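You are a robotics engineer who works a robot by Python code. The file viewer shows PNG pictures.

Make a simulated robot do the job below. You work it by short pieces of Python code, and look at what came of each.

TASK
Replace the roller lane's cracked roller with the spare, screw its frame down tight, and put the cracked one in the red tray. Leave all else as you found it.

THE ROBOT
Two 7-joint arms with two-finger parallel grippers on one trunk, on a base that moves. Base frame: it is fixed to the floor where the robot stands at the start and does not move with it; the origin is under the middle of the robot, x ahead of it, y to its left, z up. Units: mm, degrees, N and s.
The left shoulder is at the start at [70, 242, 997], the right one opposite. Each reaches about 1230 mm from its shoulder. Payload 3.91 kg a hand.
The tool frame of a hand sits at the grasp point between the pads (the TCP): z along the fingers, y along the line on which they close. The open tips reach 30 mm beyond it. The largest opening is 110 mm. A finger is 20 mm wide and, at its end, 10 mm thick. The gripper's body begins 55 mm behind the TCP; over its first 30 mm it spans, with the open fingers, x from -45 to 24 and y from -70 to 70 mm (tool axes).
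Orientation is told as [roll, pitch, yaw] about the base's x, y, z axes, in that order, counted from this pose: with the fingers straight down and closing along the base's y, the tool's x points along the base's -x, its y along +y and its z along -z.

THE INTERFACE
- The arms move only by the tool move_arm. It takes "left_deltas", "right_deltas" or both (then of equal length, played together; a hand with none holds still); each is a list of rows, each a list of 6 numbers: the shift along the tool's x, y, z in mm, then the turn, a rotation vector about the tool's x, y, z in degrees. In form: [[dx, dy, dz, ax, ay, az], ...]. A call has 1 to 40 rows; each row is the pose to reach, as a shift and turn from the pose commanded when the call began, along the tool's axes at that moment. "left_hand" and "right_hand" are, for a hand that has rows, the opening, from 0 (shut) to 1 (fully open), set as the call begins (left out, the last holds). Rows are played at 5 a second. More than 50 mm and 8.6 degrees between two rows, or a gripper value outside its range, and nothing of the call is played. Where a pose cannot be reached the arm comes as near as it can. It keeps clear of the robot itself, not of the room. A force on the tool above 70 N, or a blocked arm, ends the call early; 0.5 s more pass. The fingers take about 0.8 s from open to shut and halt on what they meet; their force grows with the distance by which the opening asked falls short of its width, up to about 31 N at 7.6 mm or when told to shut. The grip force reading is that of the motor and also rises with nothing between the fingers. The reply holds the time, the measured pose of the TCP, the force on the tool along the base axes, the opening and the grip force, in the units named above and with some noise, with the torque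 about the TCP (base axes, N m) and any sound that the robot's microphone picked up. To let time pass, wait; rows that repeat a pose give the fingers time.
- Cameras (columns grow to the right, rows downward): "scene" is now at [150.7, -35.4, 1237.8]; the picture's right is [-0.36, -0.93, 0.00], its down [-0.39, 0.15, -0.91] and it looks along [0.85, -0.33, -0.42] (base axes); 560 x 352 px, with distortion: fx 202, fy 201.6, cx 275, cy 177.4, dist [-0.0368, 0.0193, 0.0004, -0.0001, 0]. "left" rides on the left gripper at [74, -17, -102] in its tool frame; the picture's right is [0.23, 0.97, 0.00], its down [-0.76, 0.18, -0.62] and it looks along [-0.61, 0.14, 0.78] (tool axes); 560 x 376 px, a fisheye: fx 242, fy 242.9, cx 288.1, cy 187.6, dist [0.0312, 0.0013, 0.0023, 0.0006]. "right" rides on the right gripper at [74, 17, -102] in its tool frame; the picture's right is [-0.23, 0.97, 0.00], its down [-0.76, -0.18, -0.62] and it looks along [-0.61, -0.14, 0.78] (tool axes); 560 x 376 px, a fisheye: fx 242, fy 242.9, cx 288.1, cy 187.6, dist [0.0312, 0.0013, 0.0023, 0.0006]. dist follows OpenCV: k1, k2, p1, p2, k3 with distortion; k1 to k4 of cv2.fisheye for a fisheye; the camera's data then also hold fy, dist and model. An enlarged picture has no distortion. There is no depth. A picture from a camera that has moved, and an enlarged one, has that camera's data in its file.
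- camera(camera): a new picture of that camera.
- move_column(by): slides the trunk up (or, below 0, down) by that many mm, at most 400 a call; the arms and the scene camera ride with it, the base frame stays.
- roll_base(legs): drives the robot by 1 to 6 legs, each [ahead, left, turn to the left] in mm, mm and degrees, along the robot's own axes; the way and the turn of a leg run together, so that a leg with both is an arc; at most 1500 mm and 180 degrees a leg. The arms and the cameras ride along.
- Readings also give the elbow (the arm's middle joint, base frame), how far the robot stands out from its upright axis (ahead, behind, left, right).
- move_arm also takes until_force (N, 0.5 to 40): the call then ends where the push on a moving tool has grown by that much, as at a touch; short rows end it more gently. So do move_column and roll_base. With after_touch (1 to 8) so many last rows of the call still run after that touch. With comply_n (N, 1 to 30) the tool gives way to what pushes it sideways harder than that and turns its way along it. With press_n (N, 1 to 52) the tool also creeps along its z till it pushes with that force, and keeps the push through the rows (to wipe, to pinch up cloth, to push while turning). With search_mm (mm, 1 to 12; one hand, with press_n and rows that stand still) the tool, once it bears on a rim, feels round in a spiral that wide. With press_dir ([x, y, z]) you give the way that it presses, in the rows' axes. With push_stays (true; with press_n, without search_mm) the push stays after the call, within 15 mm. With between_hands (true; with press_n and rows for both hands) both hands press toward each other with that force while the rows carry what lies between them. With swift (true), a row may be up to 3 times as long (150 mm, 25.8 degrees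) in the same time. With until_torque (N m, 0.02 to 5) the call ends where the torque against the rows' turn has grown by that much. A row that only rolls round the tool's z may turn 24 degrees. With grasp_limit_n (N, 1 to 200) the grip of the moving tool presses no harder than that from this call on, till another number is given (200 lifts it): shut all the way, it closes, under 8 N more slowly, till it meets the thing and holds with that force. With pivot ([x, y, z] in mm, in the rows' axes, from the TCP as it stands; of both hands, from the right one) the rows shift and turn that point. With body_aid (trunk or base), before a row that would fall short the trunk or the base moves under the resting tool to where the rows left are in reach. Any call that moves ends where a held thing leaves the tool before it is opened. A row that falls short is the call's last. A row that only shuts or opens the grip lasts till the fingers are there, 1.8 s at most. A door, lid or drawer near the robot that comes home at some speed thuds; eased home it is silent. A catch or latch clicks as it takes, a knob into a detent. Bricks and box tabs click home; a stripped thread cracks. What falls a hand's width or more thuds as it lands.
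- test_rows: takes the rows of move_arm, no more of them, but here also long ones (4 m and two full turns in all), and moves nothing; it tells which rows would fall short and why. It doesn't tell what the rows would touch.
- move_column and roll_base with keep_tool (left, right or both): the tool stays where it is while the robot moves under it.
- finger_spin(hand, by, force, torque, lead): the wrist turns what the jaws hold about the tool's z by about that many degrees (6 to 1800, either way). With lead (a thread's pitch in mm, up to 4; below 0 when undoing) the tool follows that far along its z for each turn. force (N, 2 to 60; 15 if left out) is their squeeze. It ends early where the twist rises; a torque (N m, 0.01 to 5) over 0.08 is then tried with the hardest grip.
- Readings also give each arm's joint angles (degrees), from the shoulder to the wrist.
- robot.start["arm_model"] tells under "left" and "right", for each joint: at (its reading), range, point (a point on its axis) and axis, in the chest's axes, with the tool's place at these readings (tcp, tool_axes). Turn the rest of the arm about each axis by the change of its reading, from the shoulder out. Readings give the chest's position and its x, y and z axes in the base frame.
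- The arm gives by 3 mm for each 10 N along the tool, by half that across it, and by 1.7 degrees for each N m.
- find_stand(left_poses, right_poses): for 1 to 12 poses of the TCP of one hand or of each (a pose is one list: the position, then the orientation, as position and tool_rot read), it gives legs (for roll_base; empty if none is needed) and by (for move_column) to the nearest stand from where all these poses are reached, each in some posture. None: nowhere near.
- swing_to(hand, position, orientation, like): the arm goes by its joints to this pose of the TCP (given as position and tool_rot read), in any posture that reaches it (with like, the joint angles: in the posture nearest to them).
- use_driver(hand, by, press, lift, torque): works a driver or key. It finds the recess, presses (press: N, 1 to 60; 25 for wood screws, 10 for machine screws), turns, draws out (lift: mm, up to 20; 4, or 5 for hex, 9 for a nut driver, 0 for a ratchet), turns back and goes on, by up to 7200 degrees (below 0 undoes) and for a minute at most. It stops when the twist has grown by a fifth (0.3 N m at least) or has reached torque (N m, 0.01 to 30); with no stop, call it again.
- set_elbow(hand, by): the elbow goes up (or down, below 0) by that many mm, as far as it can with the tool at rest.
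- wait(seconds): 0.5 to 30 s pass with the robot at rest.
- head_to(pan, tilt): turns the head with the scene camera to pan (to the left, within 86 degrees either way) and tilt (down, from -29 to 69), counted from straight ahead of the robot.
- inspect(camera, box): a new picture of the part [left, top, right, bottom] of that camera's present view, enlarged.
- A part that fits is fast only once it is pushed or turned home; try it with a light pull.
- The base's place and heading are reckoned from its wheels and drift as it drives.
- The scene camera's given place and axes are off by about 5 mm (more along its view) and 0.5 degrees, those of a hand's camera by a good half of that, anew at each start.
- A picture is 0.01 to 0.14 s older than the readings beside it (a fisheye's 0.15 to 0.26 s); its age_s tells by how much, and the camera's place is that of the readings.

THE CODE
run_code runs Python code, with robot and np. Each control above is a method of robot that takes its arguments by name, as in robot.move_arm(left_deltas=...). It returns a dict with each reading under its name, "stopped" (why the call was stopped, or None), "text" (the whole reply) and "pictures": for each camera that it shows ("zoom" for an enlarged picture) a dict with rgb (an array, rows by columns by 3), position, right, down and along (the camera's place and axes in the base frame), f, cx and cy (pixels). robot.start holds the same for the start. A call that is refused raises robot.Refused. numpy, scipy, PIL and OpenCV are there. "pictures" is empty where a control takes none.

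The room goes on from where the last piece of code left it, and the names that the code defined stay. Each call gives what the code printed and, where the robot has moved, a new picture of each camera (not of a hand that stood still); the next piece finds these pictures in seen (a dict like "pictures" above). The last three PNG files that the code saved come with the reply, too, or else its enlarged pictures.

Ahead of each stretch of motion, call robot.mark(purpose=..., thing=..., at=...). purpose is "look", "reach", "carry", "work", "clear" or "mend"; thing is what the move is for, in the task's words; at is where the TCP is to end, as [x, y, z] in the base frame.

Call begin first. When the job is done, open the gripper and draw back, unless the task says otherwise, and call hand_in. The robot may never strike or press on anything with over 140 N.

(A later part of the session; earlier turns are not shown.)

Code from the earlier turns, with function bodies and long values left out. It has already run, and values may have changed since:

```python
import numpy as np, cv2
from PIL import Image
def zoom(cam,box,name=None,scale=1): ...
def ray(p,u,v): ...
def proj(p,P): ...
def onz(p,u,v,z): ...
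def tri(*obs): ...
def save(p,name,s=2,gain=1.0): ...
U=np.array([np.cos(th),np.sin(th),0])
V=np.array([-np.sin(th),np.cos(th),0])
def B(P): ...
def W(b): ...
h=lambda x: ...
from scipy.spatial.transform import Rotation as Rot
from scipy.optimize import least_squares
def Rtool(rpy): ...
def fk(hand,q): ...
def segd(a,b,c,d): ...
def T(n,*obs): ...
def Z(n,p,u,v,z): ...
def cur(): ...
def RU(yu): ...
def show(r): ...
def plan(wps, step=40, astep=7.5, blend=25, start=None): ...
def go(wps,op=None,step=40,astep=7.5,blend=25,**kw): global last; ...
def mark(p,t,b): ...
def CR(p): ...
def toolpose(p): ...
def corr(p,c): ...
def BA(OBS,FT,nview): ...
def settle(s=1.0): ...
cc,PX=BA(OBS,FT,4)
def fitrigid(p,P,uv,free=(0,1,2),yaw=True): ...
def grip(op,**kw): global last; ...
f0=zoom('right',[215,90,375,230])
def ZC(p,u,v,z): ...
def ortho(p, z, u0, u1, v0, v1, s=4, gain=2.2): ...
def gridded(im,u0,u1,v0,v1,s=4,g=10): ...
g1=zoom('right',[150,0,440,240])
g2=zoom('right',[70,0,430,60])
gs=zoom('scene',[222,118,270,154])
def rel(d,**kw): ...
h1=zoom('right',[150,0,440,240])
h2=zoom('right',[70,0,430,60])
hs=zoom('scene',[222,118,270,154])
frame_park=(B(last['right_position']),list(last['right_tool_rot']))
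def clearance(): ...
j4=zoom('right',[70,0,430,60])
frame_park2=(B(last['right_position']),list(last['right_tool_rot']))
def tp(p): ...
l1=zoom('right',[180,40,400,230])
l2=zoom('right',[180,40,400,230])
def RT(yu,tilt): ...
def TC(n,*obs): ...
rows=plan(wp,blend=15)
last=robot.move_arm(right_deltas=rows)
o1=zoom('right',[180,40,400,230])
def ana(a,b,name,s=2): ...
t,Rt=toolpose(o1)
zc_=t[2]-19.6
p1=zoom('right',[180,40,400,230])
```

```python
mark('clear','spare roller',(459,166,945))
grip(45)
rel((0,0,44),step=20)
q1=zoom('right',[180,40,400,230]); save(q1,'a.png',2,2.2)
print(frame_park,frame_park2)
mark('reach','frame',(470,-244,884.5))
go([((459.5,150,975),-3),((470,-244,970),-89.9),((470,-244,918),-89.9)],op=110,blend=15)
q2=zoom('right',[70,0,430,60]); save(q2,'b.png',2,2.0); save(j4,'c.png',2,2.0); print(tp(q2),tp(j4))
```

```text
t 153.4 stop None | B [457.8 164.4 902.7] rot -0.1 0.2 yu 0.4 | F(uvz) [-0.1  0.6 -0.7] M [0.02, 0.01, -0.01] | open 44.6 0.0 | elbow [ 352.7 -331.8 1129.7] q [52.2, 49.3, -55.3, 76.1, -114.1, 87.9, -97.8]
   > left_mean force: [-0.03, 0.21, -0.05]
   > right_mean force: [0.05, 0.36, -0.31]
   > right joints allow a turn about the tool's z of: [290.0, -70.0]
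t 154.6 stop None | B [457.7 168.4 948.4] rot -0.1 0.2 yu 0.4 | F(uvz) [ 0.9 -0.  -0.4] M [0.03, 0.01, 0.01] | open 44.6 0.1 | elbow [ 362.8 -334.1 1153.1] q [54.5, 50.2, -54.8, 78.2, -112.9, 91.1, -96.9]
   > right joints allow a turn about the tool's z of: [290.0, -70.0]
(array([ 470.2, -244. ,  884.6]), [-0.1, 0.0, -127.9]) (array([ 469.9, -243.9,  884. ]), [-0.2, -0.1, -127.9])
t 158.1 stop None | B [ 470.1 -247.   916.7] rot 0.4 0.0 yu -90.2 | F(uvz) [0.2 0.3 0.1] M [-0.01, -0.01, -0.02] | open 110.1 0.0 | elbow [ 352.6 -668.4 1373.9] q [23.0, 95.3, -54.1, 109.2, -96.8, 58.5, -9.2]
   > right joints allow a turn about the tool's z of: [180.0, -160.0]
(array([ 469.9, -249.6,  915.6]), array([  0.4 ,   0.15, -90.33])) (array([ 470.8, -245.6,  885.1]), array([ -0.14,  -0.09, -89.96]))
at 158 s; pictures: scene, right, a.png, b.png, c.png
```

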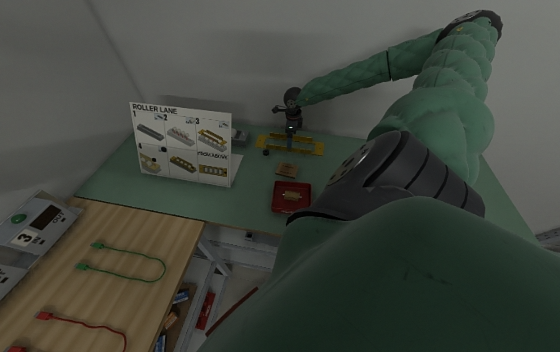

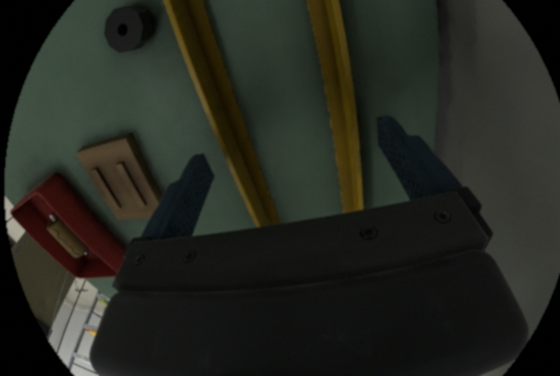

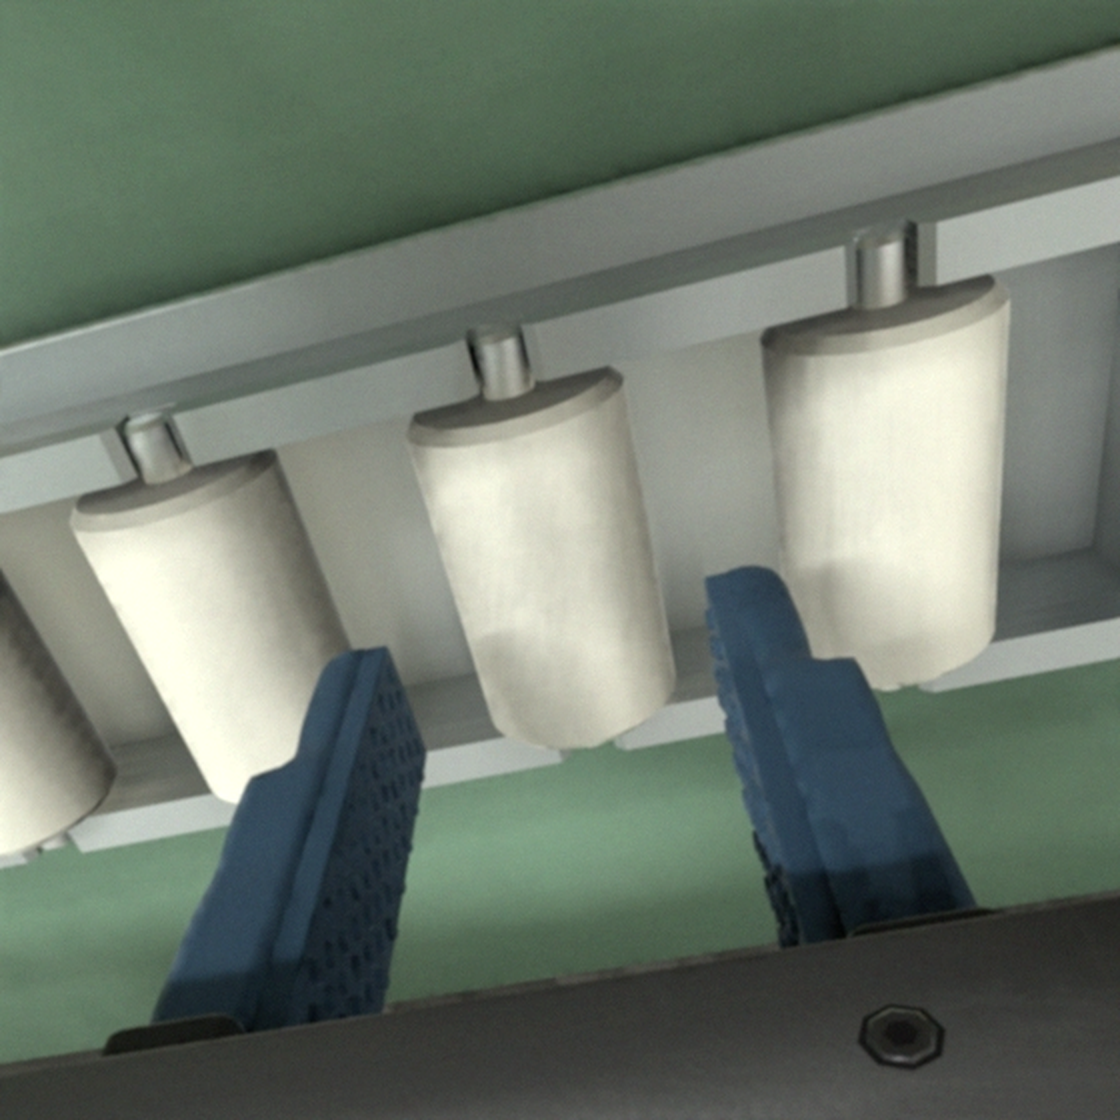

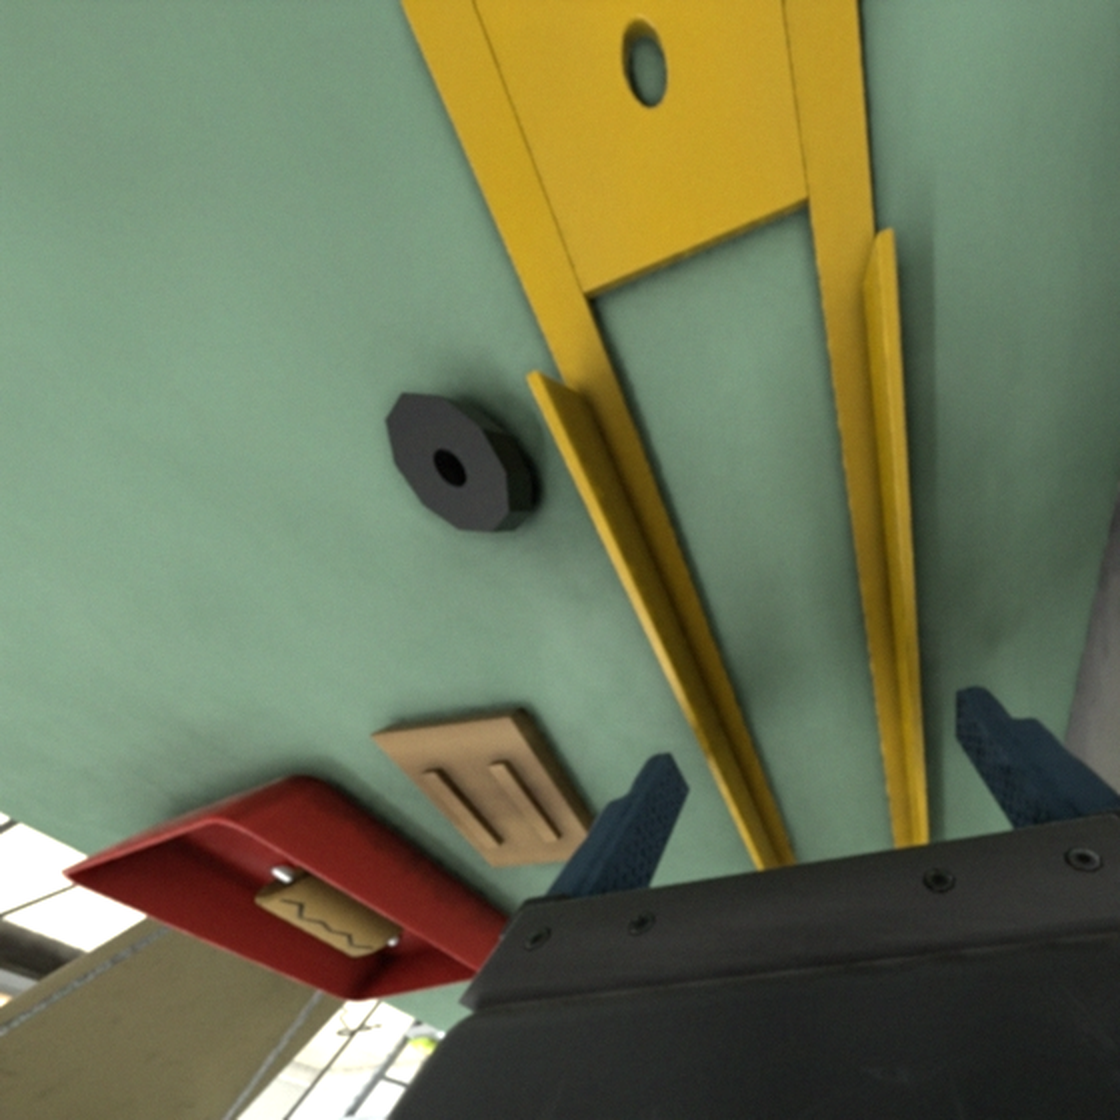

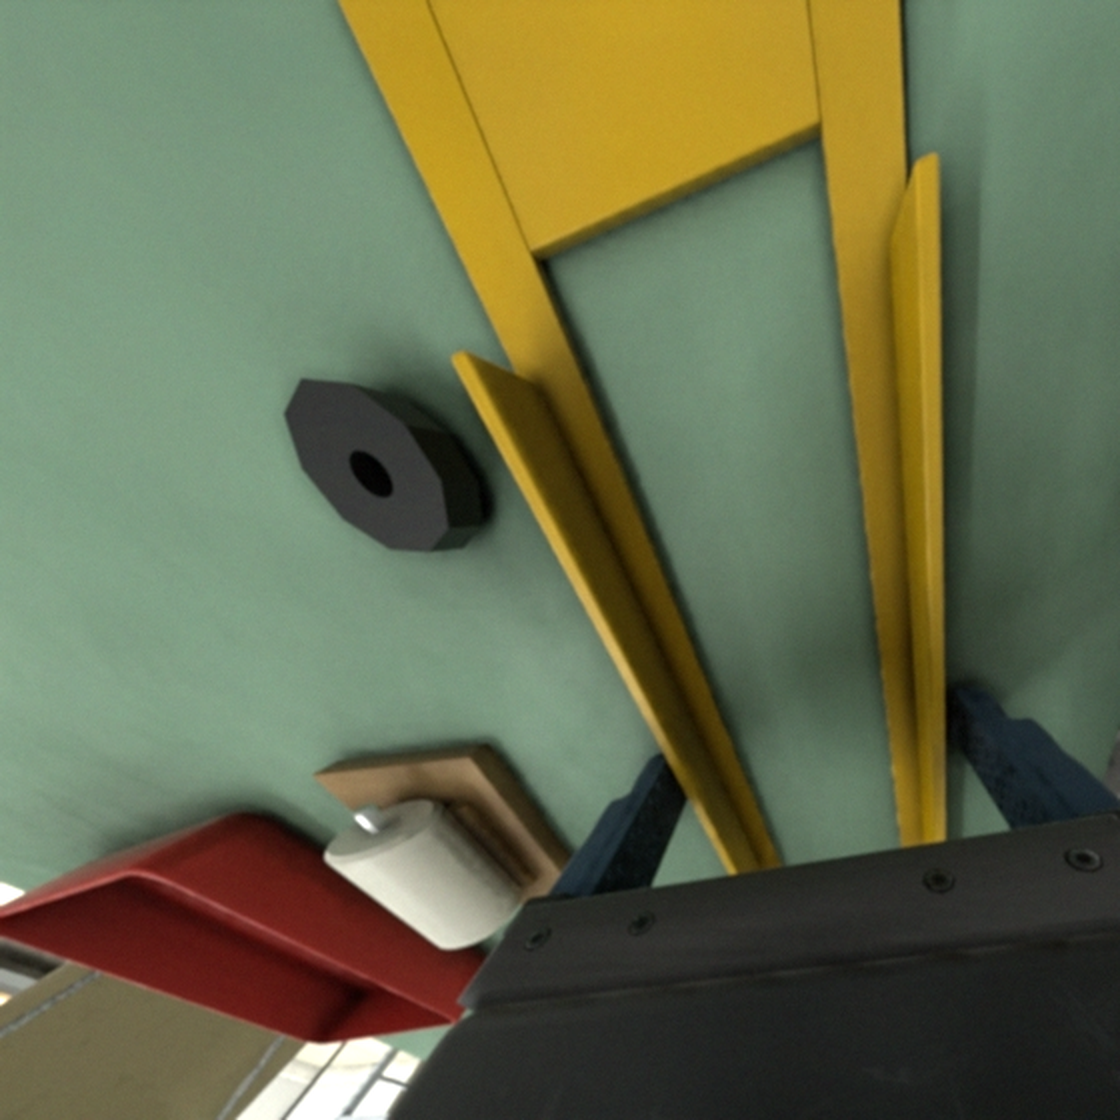

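```python
print([ZC(q2,u,v,853) for u,v in [(585,291),(807,197)]],[ZC(j4,u,v,853) for u,v in [(532,251),(819,122)]])
go([((470.1,-244.4,884.8),Rtool([0.05,-0.05,-128.0]))],step=12,until_force=6)
q3=zoom('right',[70,0,430,60])
grip(0)
q4=zoom('right',[70,0,430,60]); ana(g2,q4,'a.png'); print(tp(q4))
```

```text
[array([ 438.7, -119.3,  853. ]), array([ 500. , -119.4,  853. ])] [array([ 439.4, -119.4,  853. ]), array([ 501. , -119.4,  853. ])]
t 159.8 stop None | B [ 467.8 -244.   885.1] rot 0.3 0.1 yu -90.0 | F(uvz) [ 0.4 -0.7 -0.3] M [-0.01, 0.0, -0.01] | open 110.1 0.1 | elbow [ 354.8 -659.5 1351.5] q [21.9, 92.7, -54.7, 107.4, -98.8, 57.5, -8.8]
   > right joints allow a turn about the tool's z of: [180.0, -160.0]
t 160.8 stop None | B [ 468.9 -245.4  884.4] rot 0.2 0.2 yu -90.0 | F(uvz) [ 0.1  0.7 -0.2] M [-0.18, 0.04, -0.05] | open 91.4 30.8 | elbow [ 357.7 -660.9 1350.8] q [21.9, 92.8, -54.7, 107.3, -98.5, 57.4, -9.1]
   > left_mean force: [0.1, -0.2, 0.04]
   > right_mean force: [-0.11, 0.24, 0.37]
   > right joints allow a turn about the tool's z of: [180.0, -160.0]
(array([ 468.8, -245.6,  886.1]), array([  0.16,   0.11, -90.16]))
at 161 s; pictures: scene, right, a.png
```

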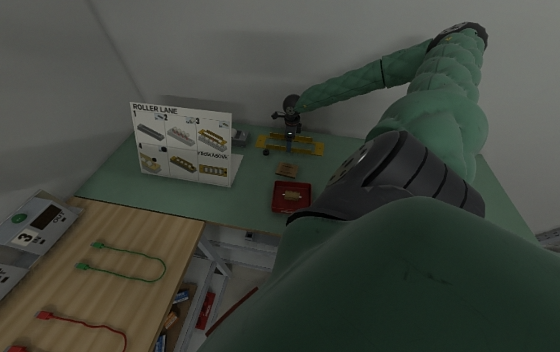

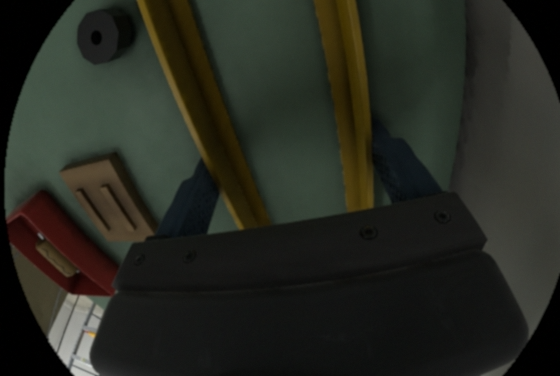

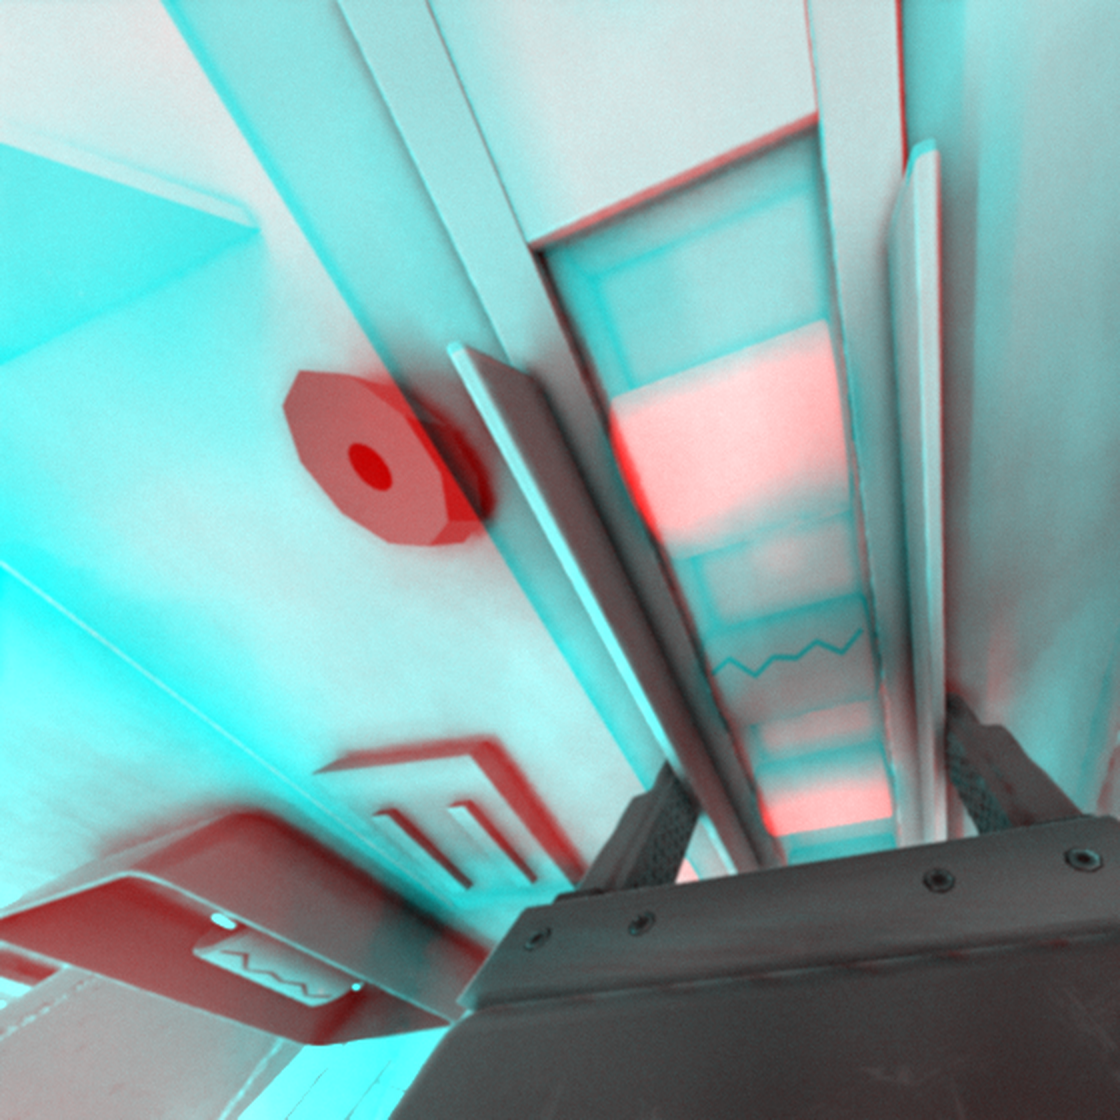

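```python
mark('carry','frame',(457.4,135.5,920))
Rf=Rtool([0.1,0.15,-127.95])
last['right_position']=list(W((468.6,-244.8,884.8)))
go([((468.6,-244.8,962),Rf),((457.4,135.5,966),Rf),((457.4,135.5,945),Rf)],blend=15,step=35); clearance()
r1=zoom('right',[150,0,440,240]); r2=zoom('right',[70,0,430,60]); rs_=zoom('scene',[222,118,270,154]); print(tp(r1))
ana(h2,r2,'a.png'); save(r1,'b.png',2,2.2); ana(hs,rs_,'c.png')
```

```text
t 164.3 stop None | B [457.4 135.2 942.3] rot -0.1 0.0 yu -89.7 | F(uvz) [-0.4 -0.2 -3.1] M [0.03, 0.01, 0.0] | open 91.4 30.5 | elbow [ 360.2 -364.4 1136.1] q [49.6, 52.2, -49.6, 82.2, -114.3, 92.3, -6.8]
   > right joints allow a turn about the tool's z of: [200.0, -160.0]
forearm axis to sign 108.0
(array([457.9, 133.9, 943.4]), array([ -0.1 ,   0.02, -89.71]))
at 164 s; pictures: scene, right, a.png, b.png, c.png
```

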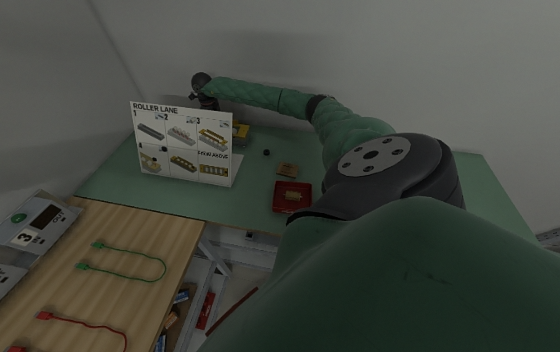

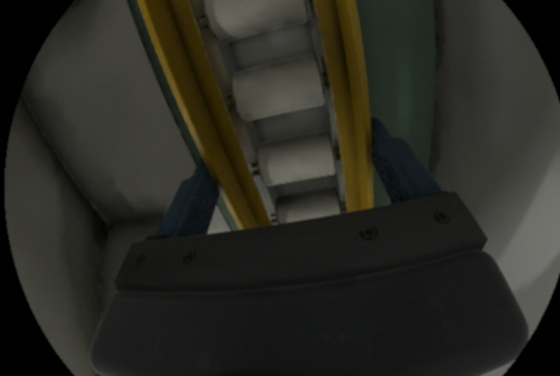

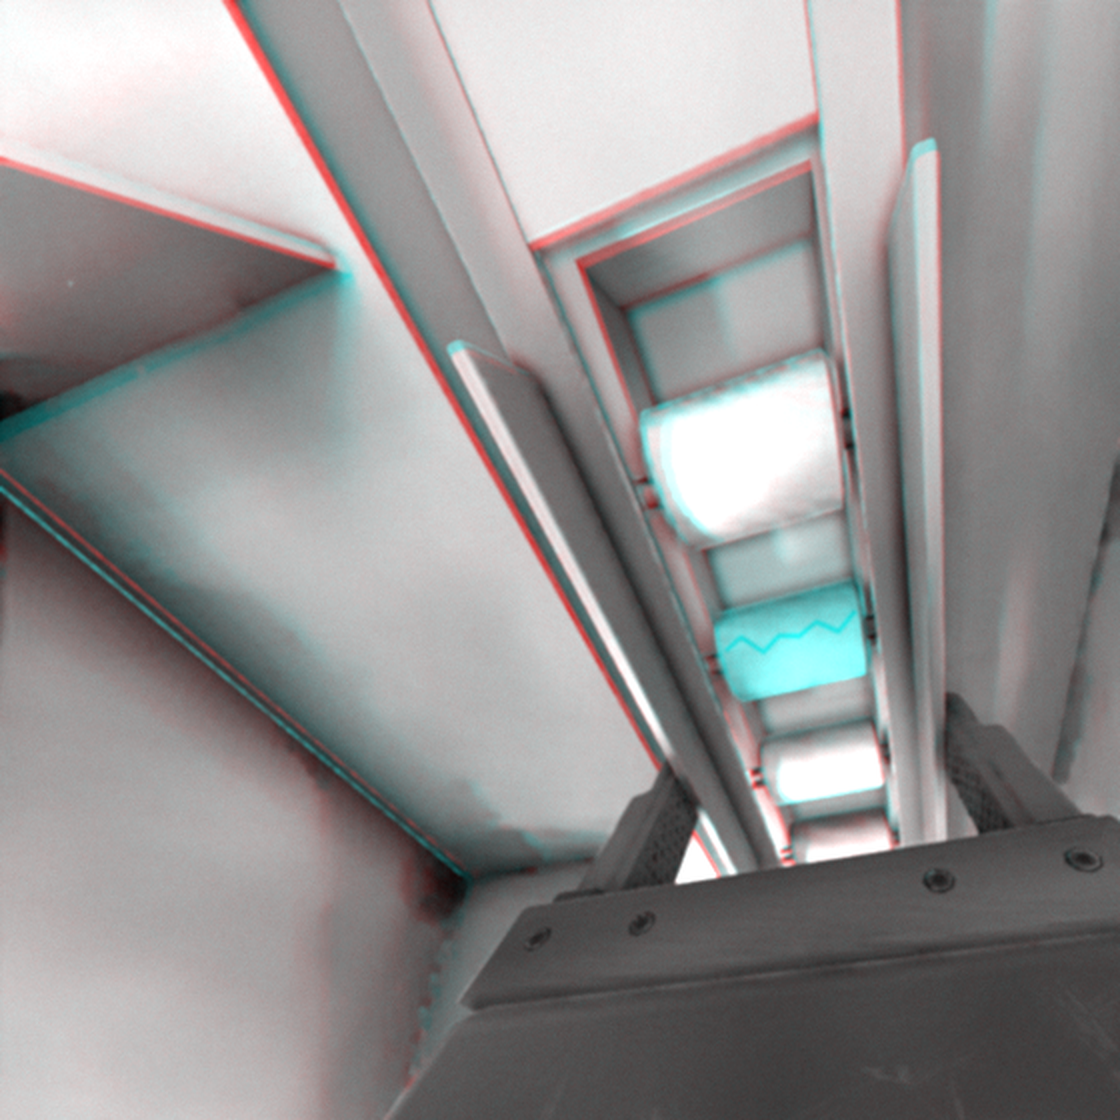

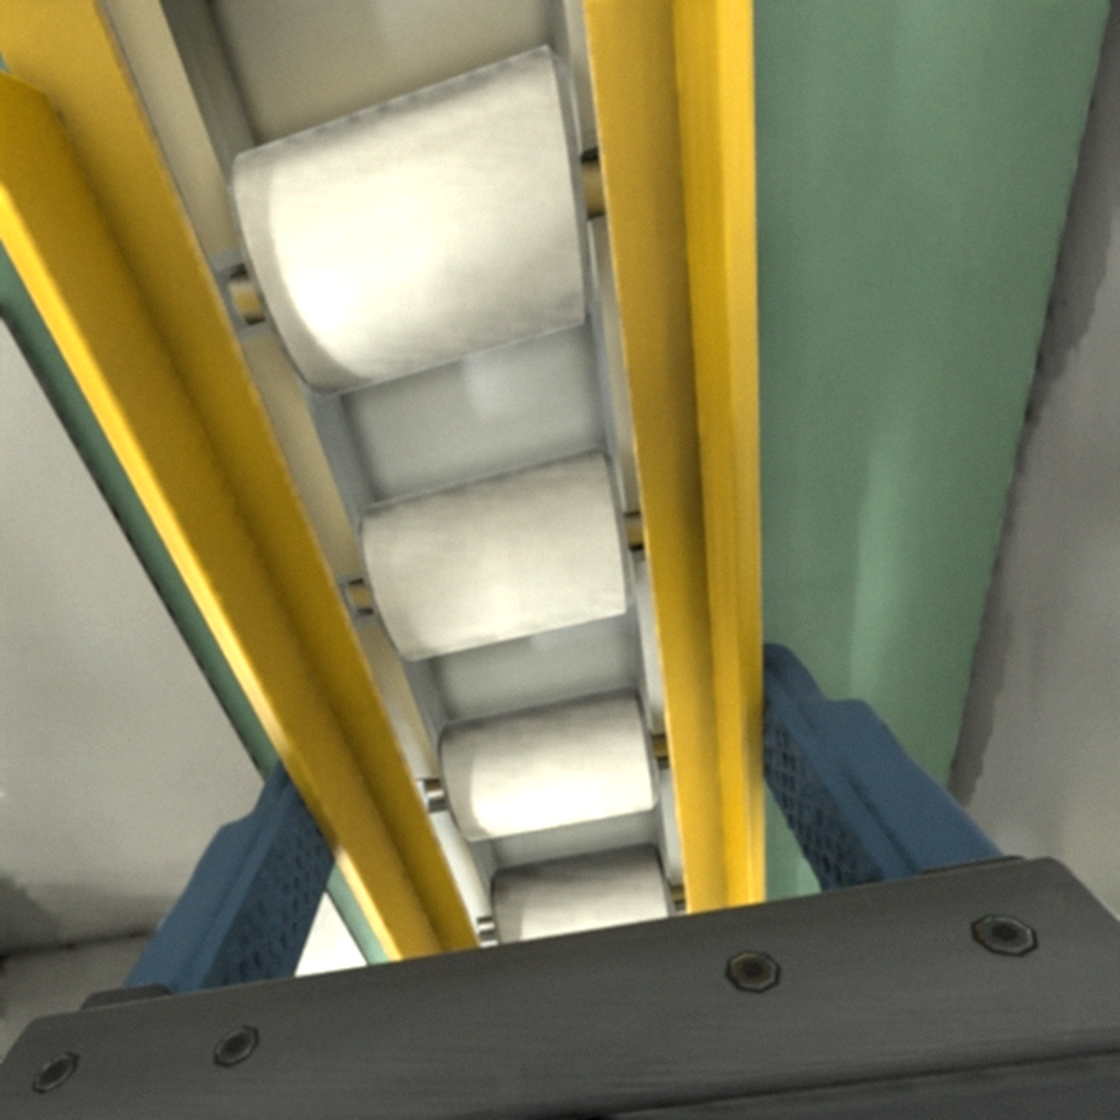

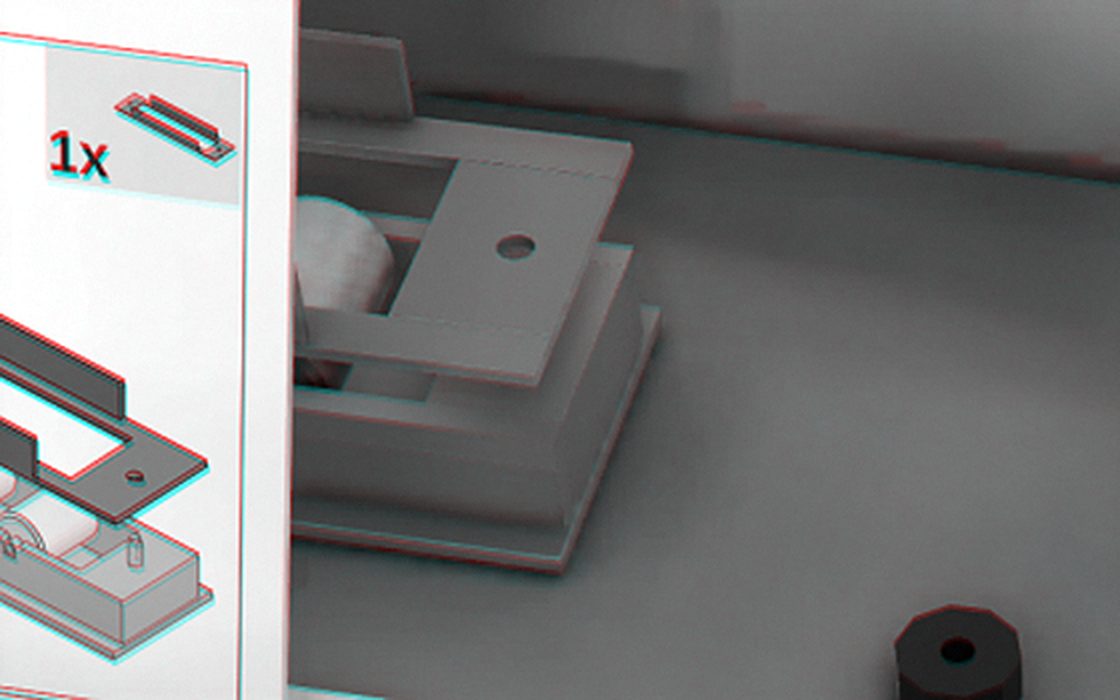

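```python
def crop(p,x0,y0,w,hh,s,gain):
    im=np.clip(p['rgb'].astype(float)*gain,0,255).astype(np.uint8)[y0:y0+hh,x0:x0+w]
    return cv2.resize(im,None,fx=s,fy=s,interpolation=cv2.INTER_CUBIC)
def match(a,b,u,v,w=14,sr=12):
    # u,v in 2x picture; returns the match in b, in 2x picture
    g=lambda p:cv2.resize(cv2.GaussianBlur(p['rgb'].astype(np.float32),(0,0),0.7),None,fx=4,fy=4,interpolation=cv2.INTER_CUBIC)
    A_,B_=g(a),g(b); x,y=int(u*2),int(v*2); w*=2; sr*=2
    res=cv2.matchTemplate(B_[y-w-sr:y+w+sr,x-w-sr:x+w+sr],A_[y-w:y+w,x-w:x+w],cv2.TM_CCOEFF_NORMED); _,m,_,l=cv2.minMaxLoc(res)
    return u+(l[0]-sr)/2,v+(l[1]-sr)/2,round(m,2)
print('scene static',[match(hs,rs_,u,v) for u,v in [(562,572),(659,314),(957,653)]],[match(hs,gs,u,v) for u,v in [(562,572),(659,314),(957,653)]])
print('scene frame',[match(hs,rs_,u,v,w=24) for u,v in [(517,249),(537,385),(633,146),(389,316)]])
print('seated',[(u,v,match(hs,gs,u,v,w=14,sr=90)) for u,v in [(537,385),(633,146),(389,316)]])
# hand camera: pose now against pose at lifting, from static features
F=[(h2,r2,583,268,885),(h2,r2,813,168,885),(h2,r2,337,269,852),(h1,r1,258,300,883),(h1,r1,594,160,883),(h1,r1,368,594,883),(h1,r1,441,790,883),(h1,r1,491,924,883),(h1,r1,555,55,881),(h1,r1,641,689,892),(h1,r1,480,833,892),(h1,r1,330,392,882),(h2,r2,470,878,852)]
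M=[]
for a,b,u,v,z in F:
    m=match(a,b,u,v,w=12,sr=18); P=onz(corr(a,cc),h(u),h(v),z); M.append((b,P,m)); print((u,v),m,B(P))
def rs(x):
    o=[]
    for b,P,m in M:
        t0=toolpose(b)[0]; Q=Rot.from_rotvec(np.radians(x[3]*U+x[4]*V+[0,0,x[5]])).apply(P-t0)+t0+x[0]*U+x[1]*V+[0,0,x[2]]
        o.append((proj(corr(b,cc),Q)[0]-[h(m[0]),h(m[1])])/0.4)
    return np.r_[np.concatenate(o),x[3:]/0.12]
s_=least_squares(rs,np.zeros(6),loss='soft_l1'); print(s_.x.round(2),s_.fun.round(1))
print(tp(h1),tp(r1),tp(g1))
print('frame feats',[((u,v),match(h2,r2,u,v,w=8,sr=16),match(h2,g2,u,v,w=8,sr=16)) for u,v in [(457,353),(932,155),(532,251),(819,122)]])
Image.fromarray(np.hstack([crop(p,220,90,80,100,6,2.2) for p in (gs,hs,rs_)])).save('a.png')
```

```text
scene static [(561.5, 568.0, 0.97), (659.0, 309.5, 0.98), (956.5, 649.0, 0.99)] [(562.0, 572.0, 0.99), (659.0, 314.5, 0.98), (957.0, 653.0, 0.99)]
scene frame [(516.0, 246.5, 0.98), (537.0, 381.0, 1.0), (630.5, 143.5, 1.0), (388.0, 313.5, 0.99)]
seated [(537, 385, (546.5, 461.0, 0.97)), (633, 146, (639.0, 223.0, 0.98)), (389, 316, (401.0, 392.5, 0.92))]
(583, 268) (573.5, 259.5, 0.99) [426.5 267.  885. ]
(813, 168) (809.0, 158.5, 0.94) [487.8 267.1 885. ]
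(337, 269) (321.0, 258.5, 1.0) [341.8 296.8 852. ]
(258, 300) (247.5, 296.5, 0.89) [422.5 221.4 883. ]
(594, 160) (589.5, 156.5, 0.99) [489.3 225.3 883. ]
(368, 594) (356.5, 595.5, 0.66) [422.5 163.8 883. ]
(441, 790) (435.5, 794.5, 0.97) [422.4 104.  883. ]
(491, 924) (487.0, 928.5, 0.89) [422.3  44.9 883. ]
(555, 55) (551.5, 47.5, 0.98) [485.2 239.1 881. ]
(641, 689) (637.5, 692.0, 0.99) [484.7 127.7 892. ]
(480, 833) (474.0, 838.0, 0.99) [431.9  92.  892. ]
(330, 392) (321.5, 392.0, 0.96) [429.9 204.4 882. ]
(470, 878) (463.0, 882.0, 0.94) [160.   44.1 852. ]
[-0.11  0.22 -0.19  0.1   0.16  0.05] [ 0.3 -0.3  0.9 -0.2  0.1  0.9 -0.2  0.2  0.4 -1.1  5.1  0.8 -0.5 -0.3
 -1.4  0.5 -1.8  0.6 -0.1  1.   0.7 -0.3 -0.3 -1.4 -0.3 -1.3  0.8  1.4
  0.4]
(array([457.1, 134.2, 946.2]), array([ -0.24,  -0.03, -89.98])) (array([457.9, 133.9, 943.4]), array([ -0.1 ,   0.02, -89.71])) (array([456.5, 135.7, 920.3]), array([ -0.32,   0.12, -89.97]))
frame feats [((457, 353), (452.5, 344.0, 0.99), (456.0, 352.0, 0.97)), ((932, 155), (928.5, 143.0, 0.99), (932.5, 154.5, 0.98)), ((532, 251), (527.0, 243.5, 0.99), (532.0, 248.5, 0.98)), ((819, 122), (815.0, 112.5, 1.0), (819.0, 121.5, 1.0))]
at 164 s; pictures: a.png
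```

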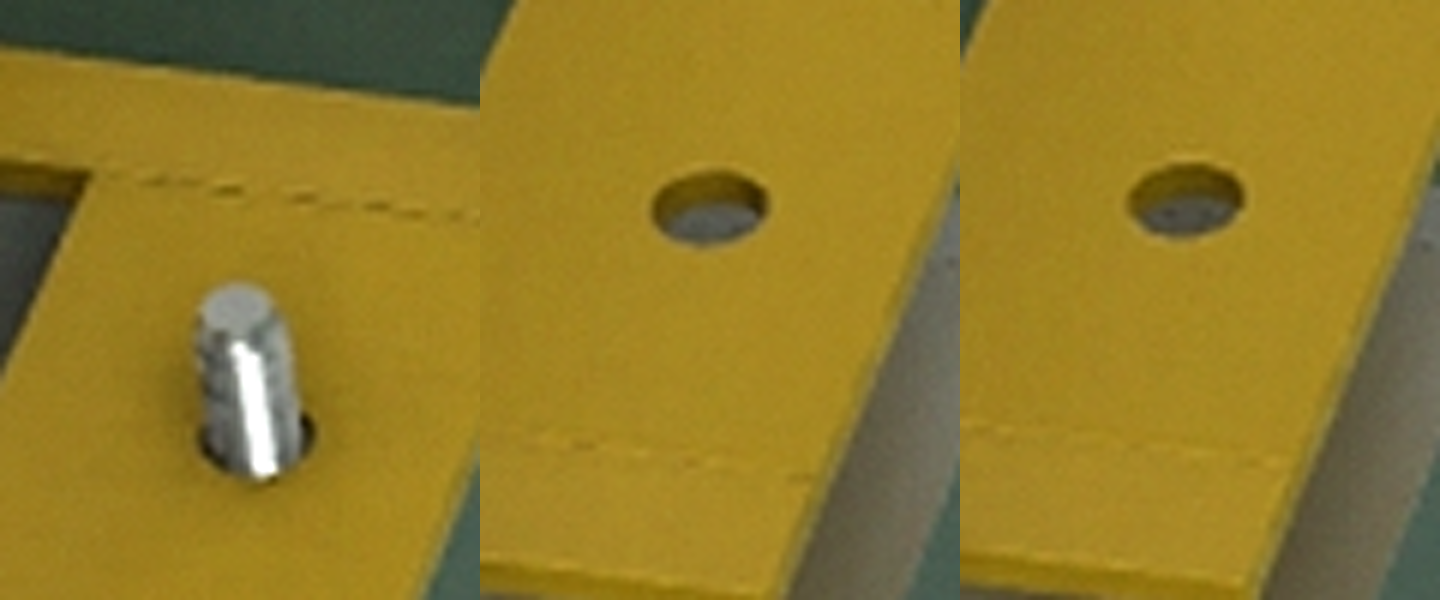

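```python
def fine(seq,**kw):
    # seq: list of (du,dv,dz,dyaw) from the commanded pose
    global last
    p,Rc=cur(); rows=[[float(a) for a in np.r_[Rc.T@(s[0]*U+s[1]*V+np.array([0,0,s[2]])),Rc.T@np.array([0,0,s[3]])]] for s in seq]
    last=robot.move_arm(right_deltas=rows,**kw); show(last); return last
fine([(-1.1,-0.7,-z,-0.36) for z in [0.5,1.5]+list(np.arange(3,29,2.))],until_force=4)
s1=zoom('right',[150,0,440,240]); s2=zoom('right',[70,0,430,60]); ss=zoom('scene',[222,118,270,154]); print(tp(s1))
ana(g2,s2,'a.png'); save(ss,'c.png',2,1.8)
```

```text
t 167.6 stop stopped in row 14 (right hand): the force on the tool changed by as much as was asked; the commanded pose now lies on the row's line, as far along as the tool got | B [455.7 135.9 920.8] rot 0.0 0.0 yu -90.1 | F(uvz) [ 2.7  0.2 -0.7] M [0.01, -0.13, 0.0] | open 91.4 31.3 | elbow [ 356.  -364.1 1126.9] q [48.5, 51.8, -50.1, 81.4, -115.0, 90.6, -6.6]
   > right joints allow a turn about the tool's z of: [200.0, -160.0]
   > stopped in row 14 (right hand): the force on the tool changed by as much as was asked; the commanded pose now lies on the row's line, as far along as the tool got
(array([456.5, 134.7, 921.5]), array([ -0.05,   0.07, -90.23]))
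at 168 s; pictures: scene, right, a.png, c.png
```

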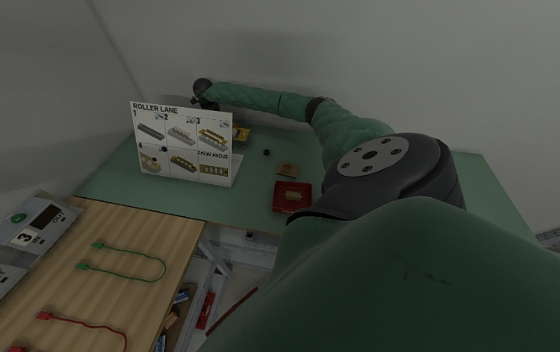

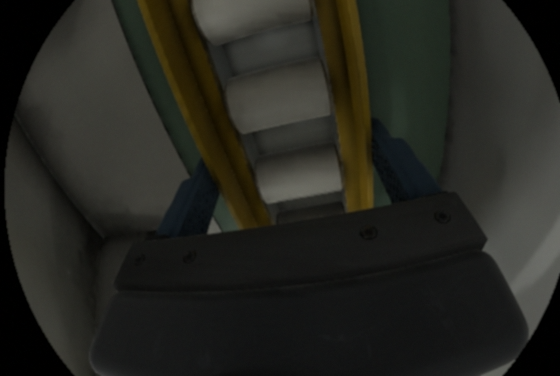

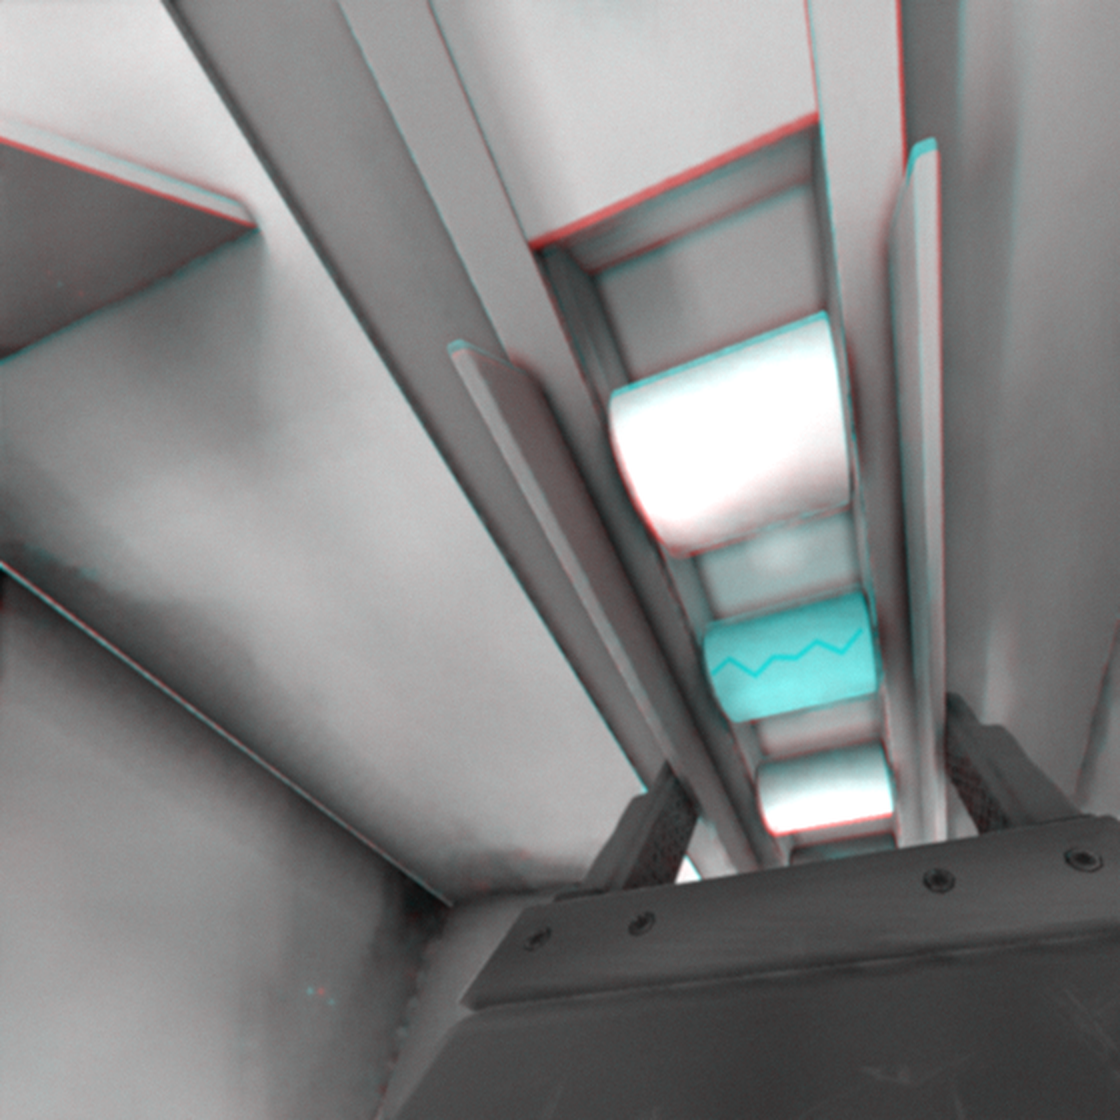

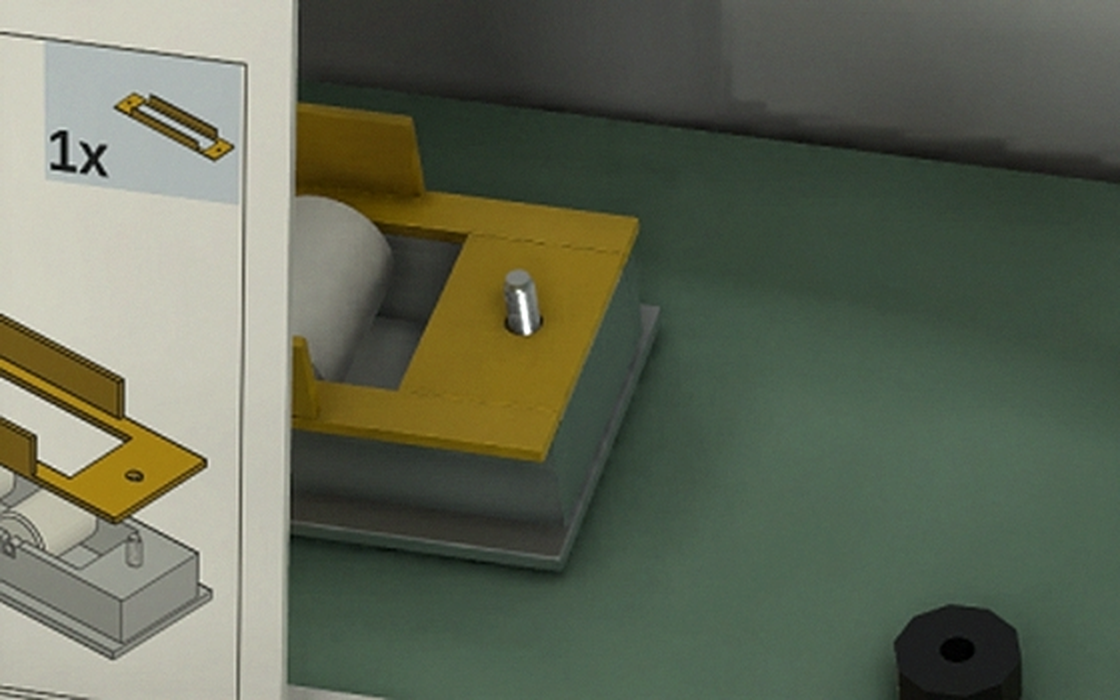

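```python
mark('clear','frame',(456.5,136,962))
grip(110)
rel((0,0,42),step=25)
t1=zoom('right',[70,0,430,60]); save(t1,'a.png',2,2.0)
mark('reach','frame nut',(386.3,-141.3,884))
go([((456,120,985),-88),((452,-75,975),-45),((386.3,-141.3,945),-18),((386.3,-141.3,912),-18)],op=44,blend=15)
t2=zoom('right',[215,70,375,230]); save(t2,'b.png',2,2.2); save(f0,'c.png',2,2.2); print(tp(t2),tp(f0))
```

```text
t 168.3 stop None | B [456.1 136.1 921.1] rot 0.0 0.0 yu -90.1 | F(uvz) [-1.1  0.1 -0.4] M [-0.01, -0.02, 0.0] | open 109.6 0.0 | elbow [ 356.  -364.1 1126.9] q [48.5, 51.8, -50.1, 81.4, -114.9, 90.6, -6.6]
   > left_mean force: [-0.09, 0.38, -0.01]
   > right_mean force: [0.88, -0.24, -0.48]
   > right joints allow a turn about the tool's z of: [200.0, -160.0]
t 169.3 stop None | B [456.  134.8 963.7] rot 0.0 0.0 yu -90.1 | F(uvz) [ 0.2 -0.4 -0.1] M [0.0, 0.03, -0.01] | open 109.6 0.2 | elbow [ 362.8 -366.2 1139.9] q [50.6, 52.8, -49.4, 83.3, -113.6, 93.6, -5.8]
   > right joints allow a turn about the tool's z of: [200.0, -160.0]
t 172.4 stop None | B [ 385.6 -140.3  909.7] rot 0.0 0.0 yu -18.3 | F(uvz) [ 0.7  1.1 -0.7] M [0.0, 0.02, -0.01] | open 44.3 0.0 | elbow [ 369.9 -615.6 1278. ] q [30.2, 83.3, -53.6, 113.4, -105.5, 71.0, -68.5]
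   > right joints allow a turn about the tool's z of: [240.0, -100.0]
(array([ 386.4, -140.4,  909.5]), array([ -0.12,   0.08, -18.29])) (array([ 386.6, -142. ,  884.8]), array([  0.08,  -0.1 , -18.  ]))
at 172 s; pictures: scene, right, a.png, b.png, c.png
```

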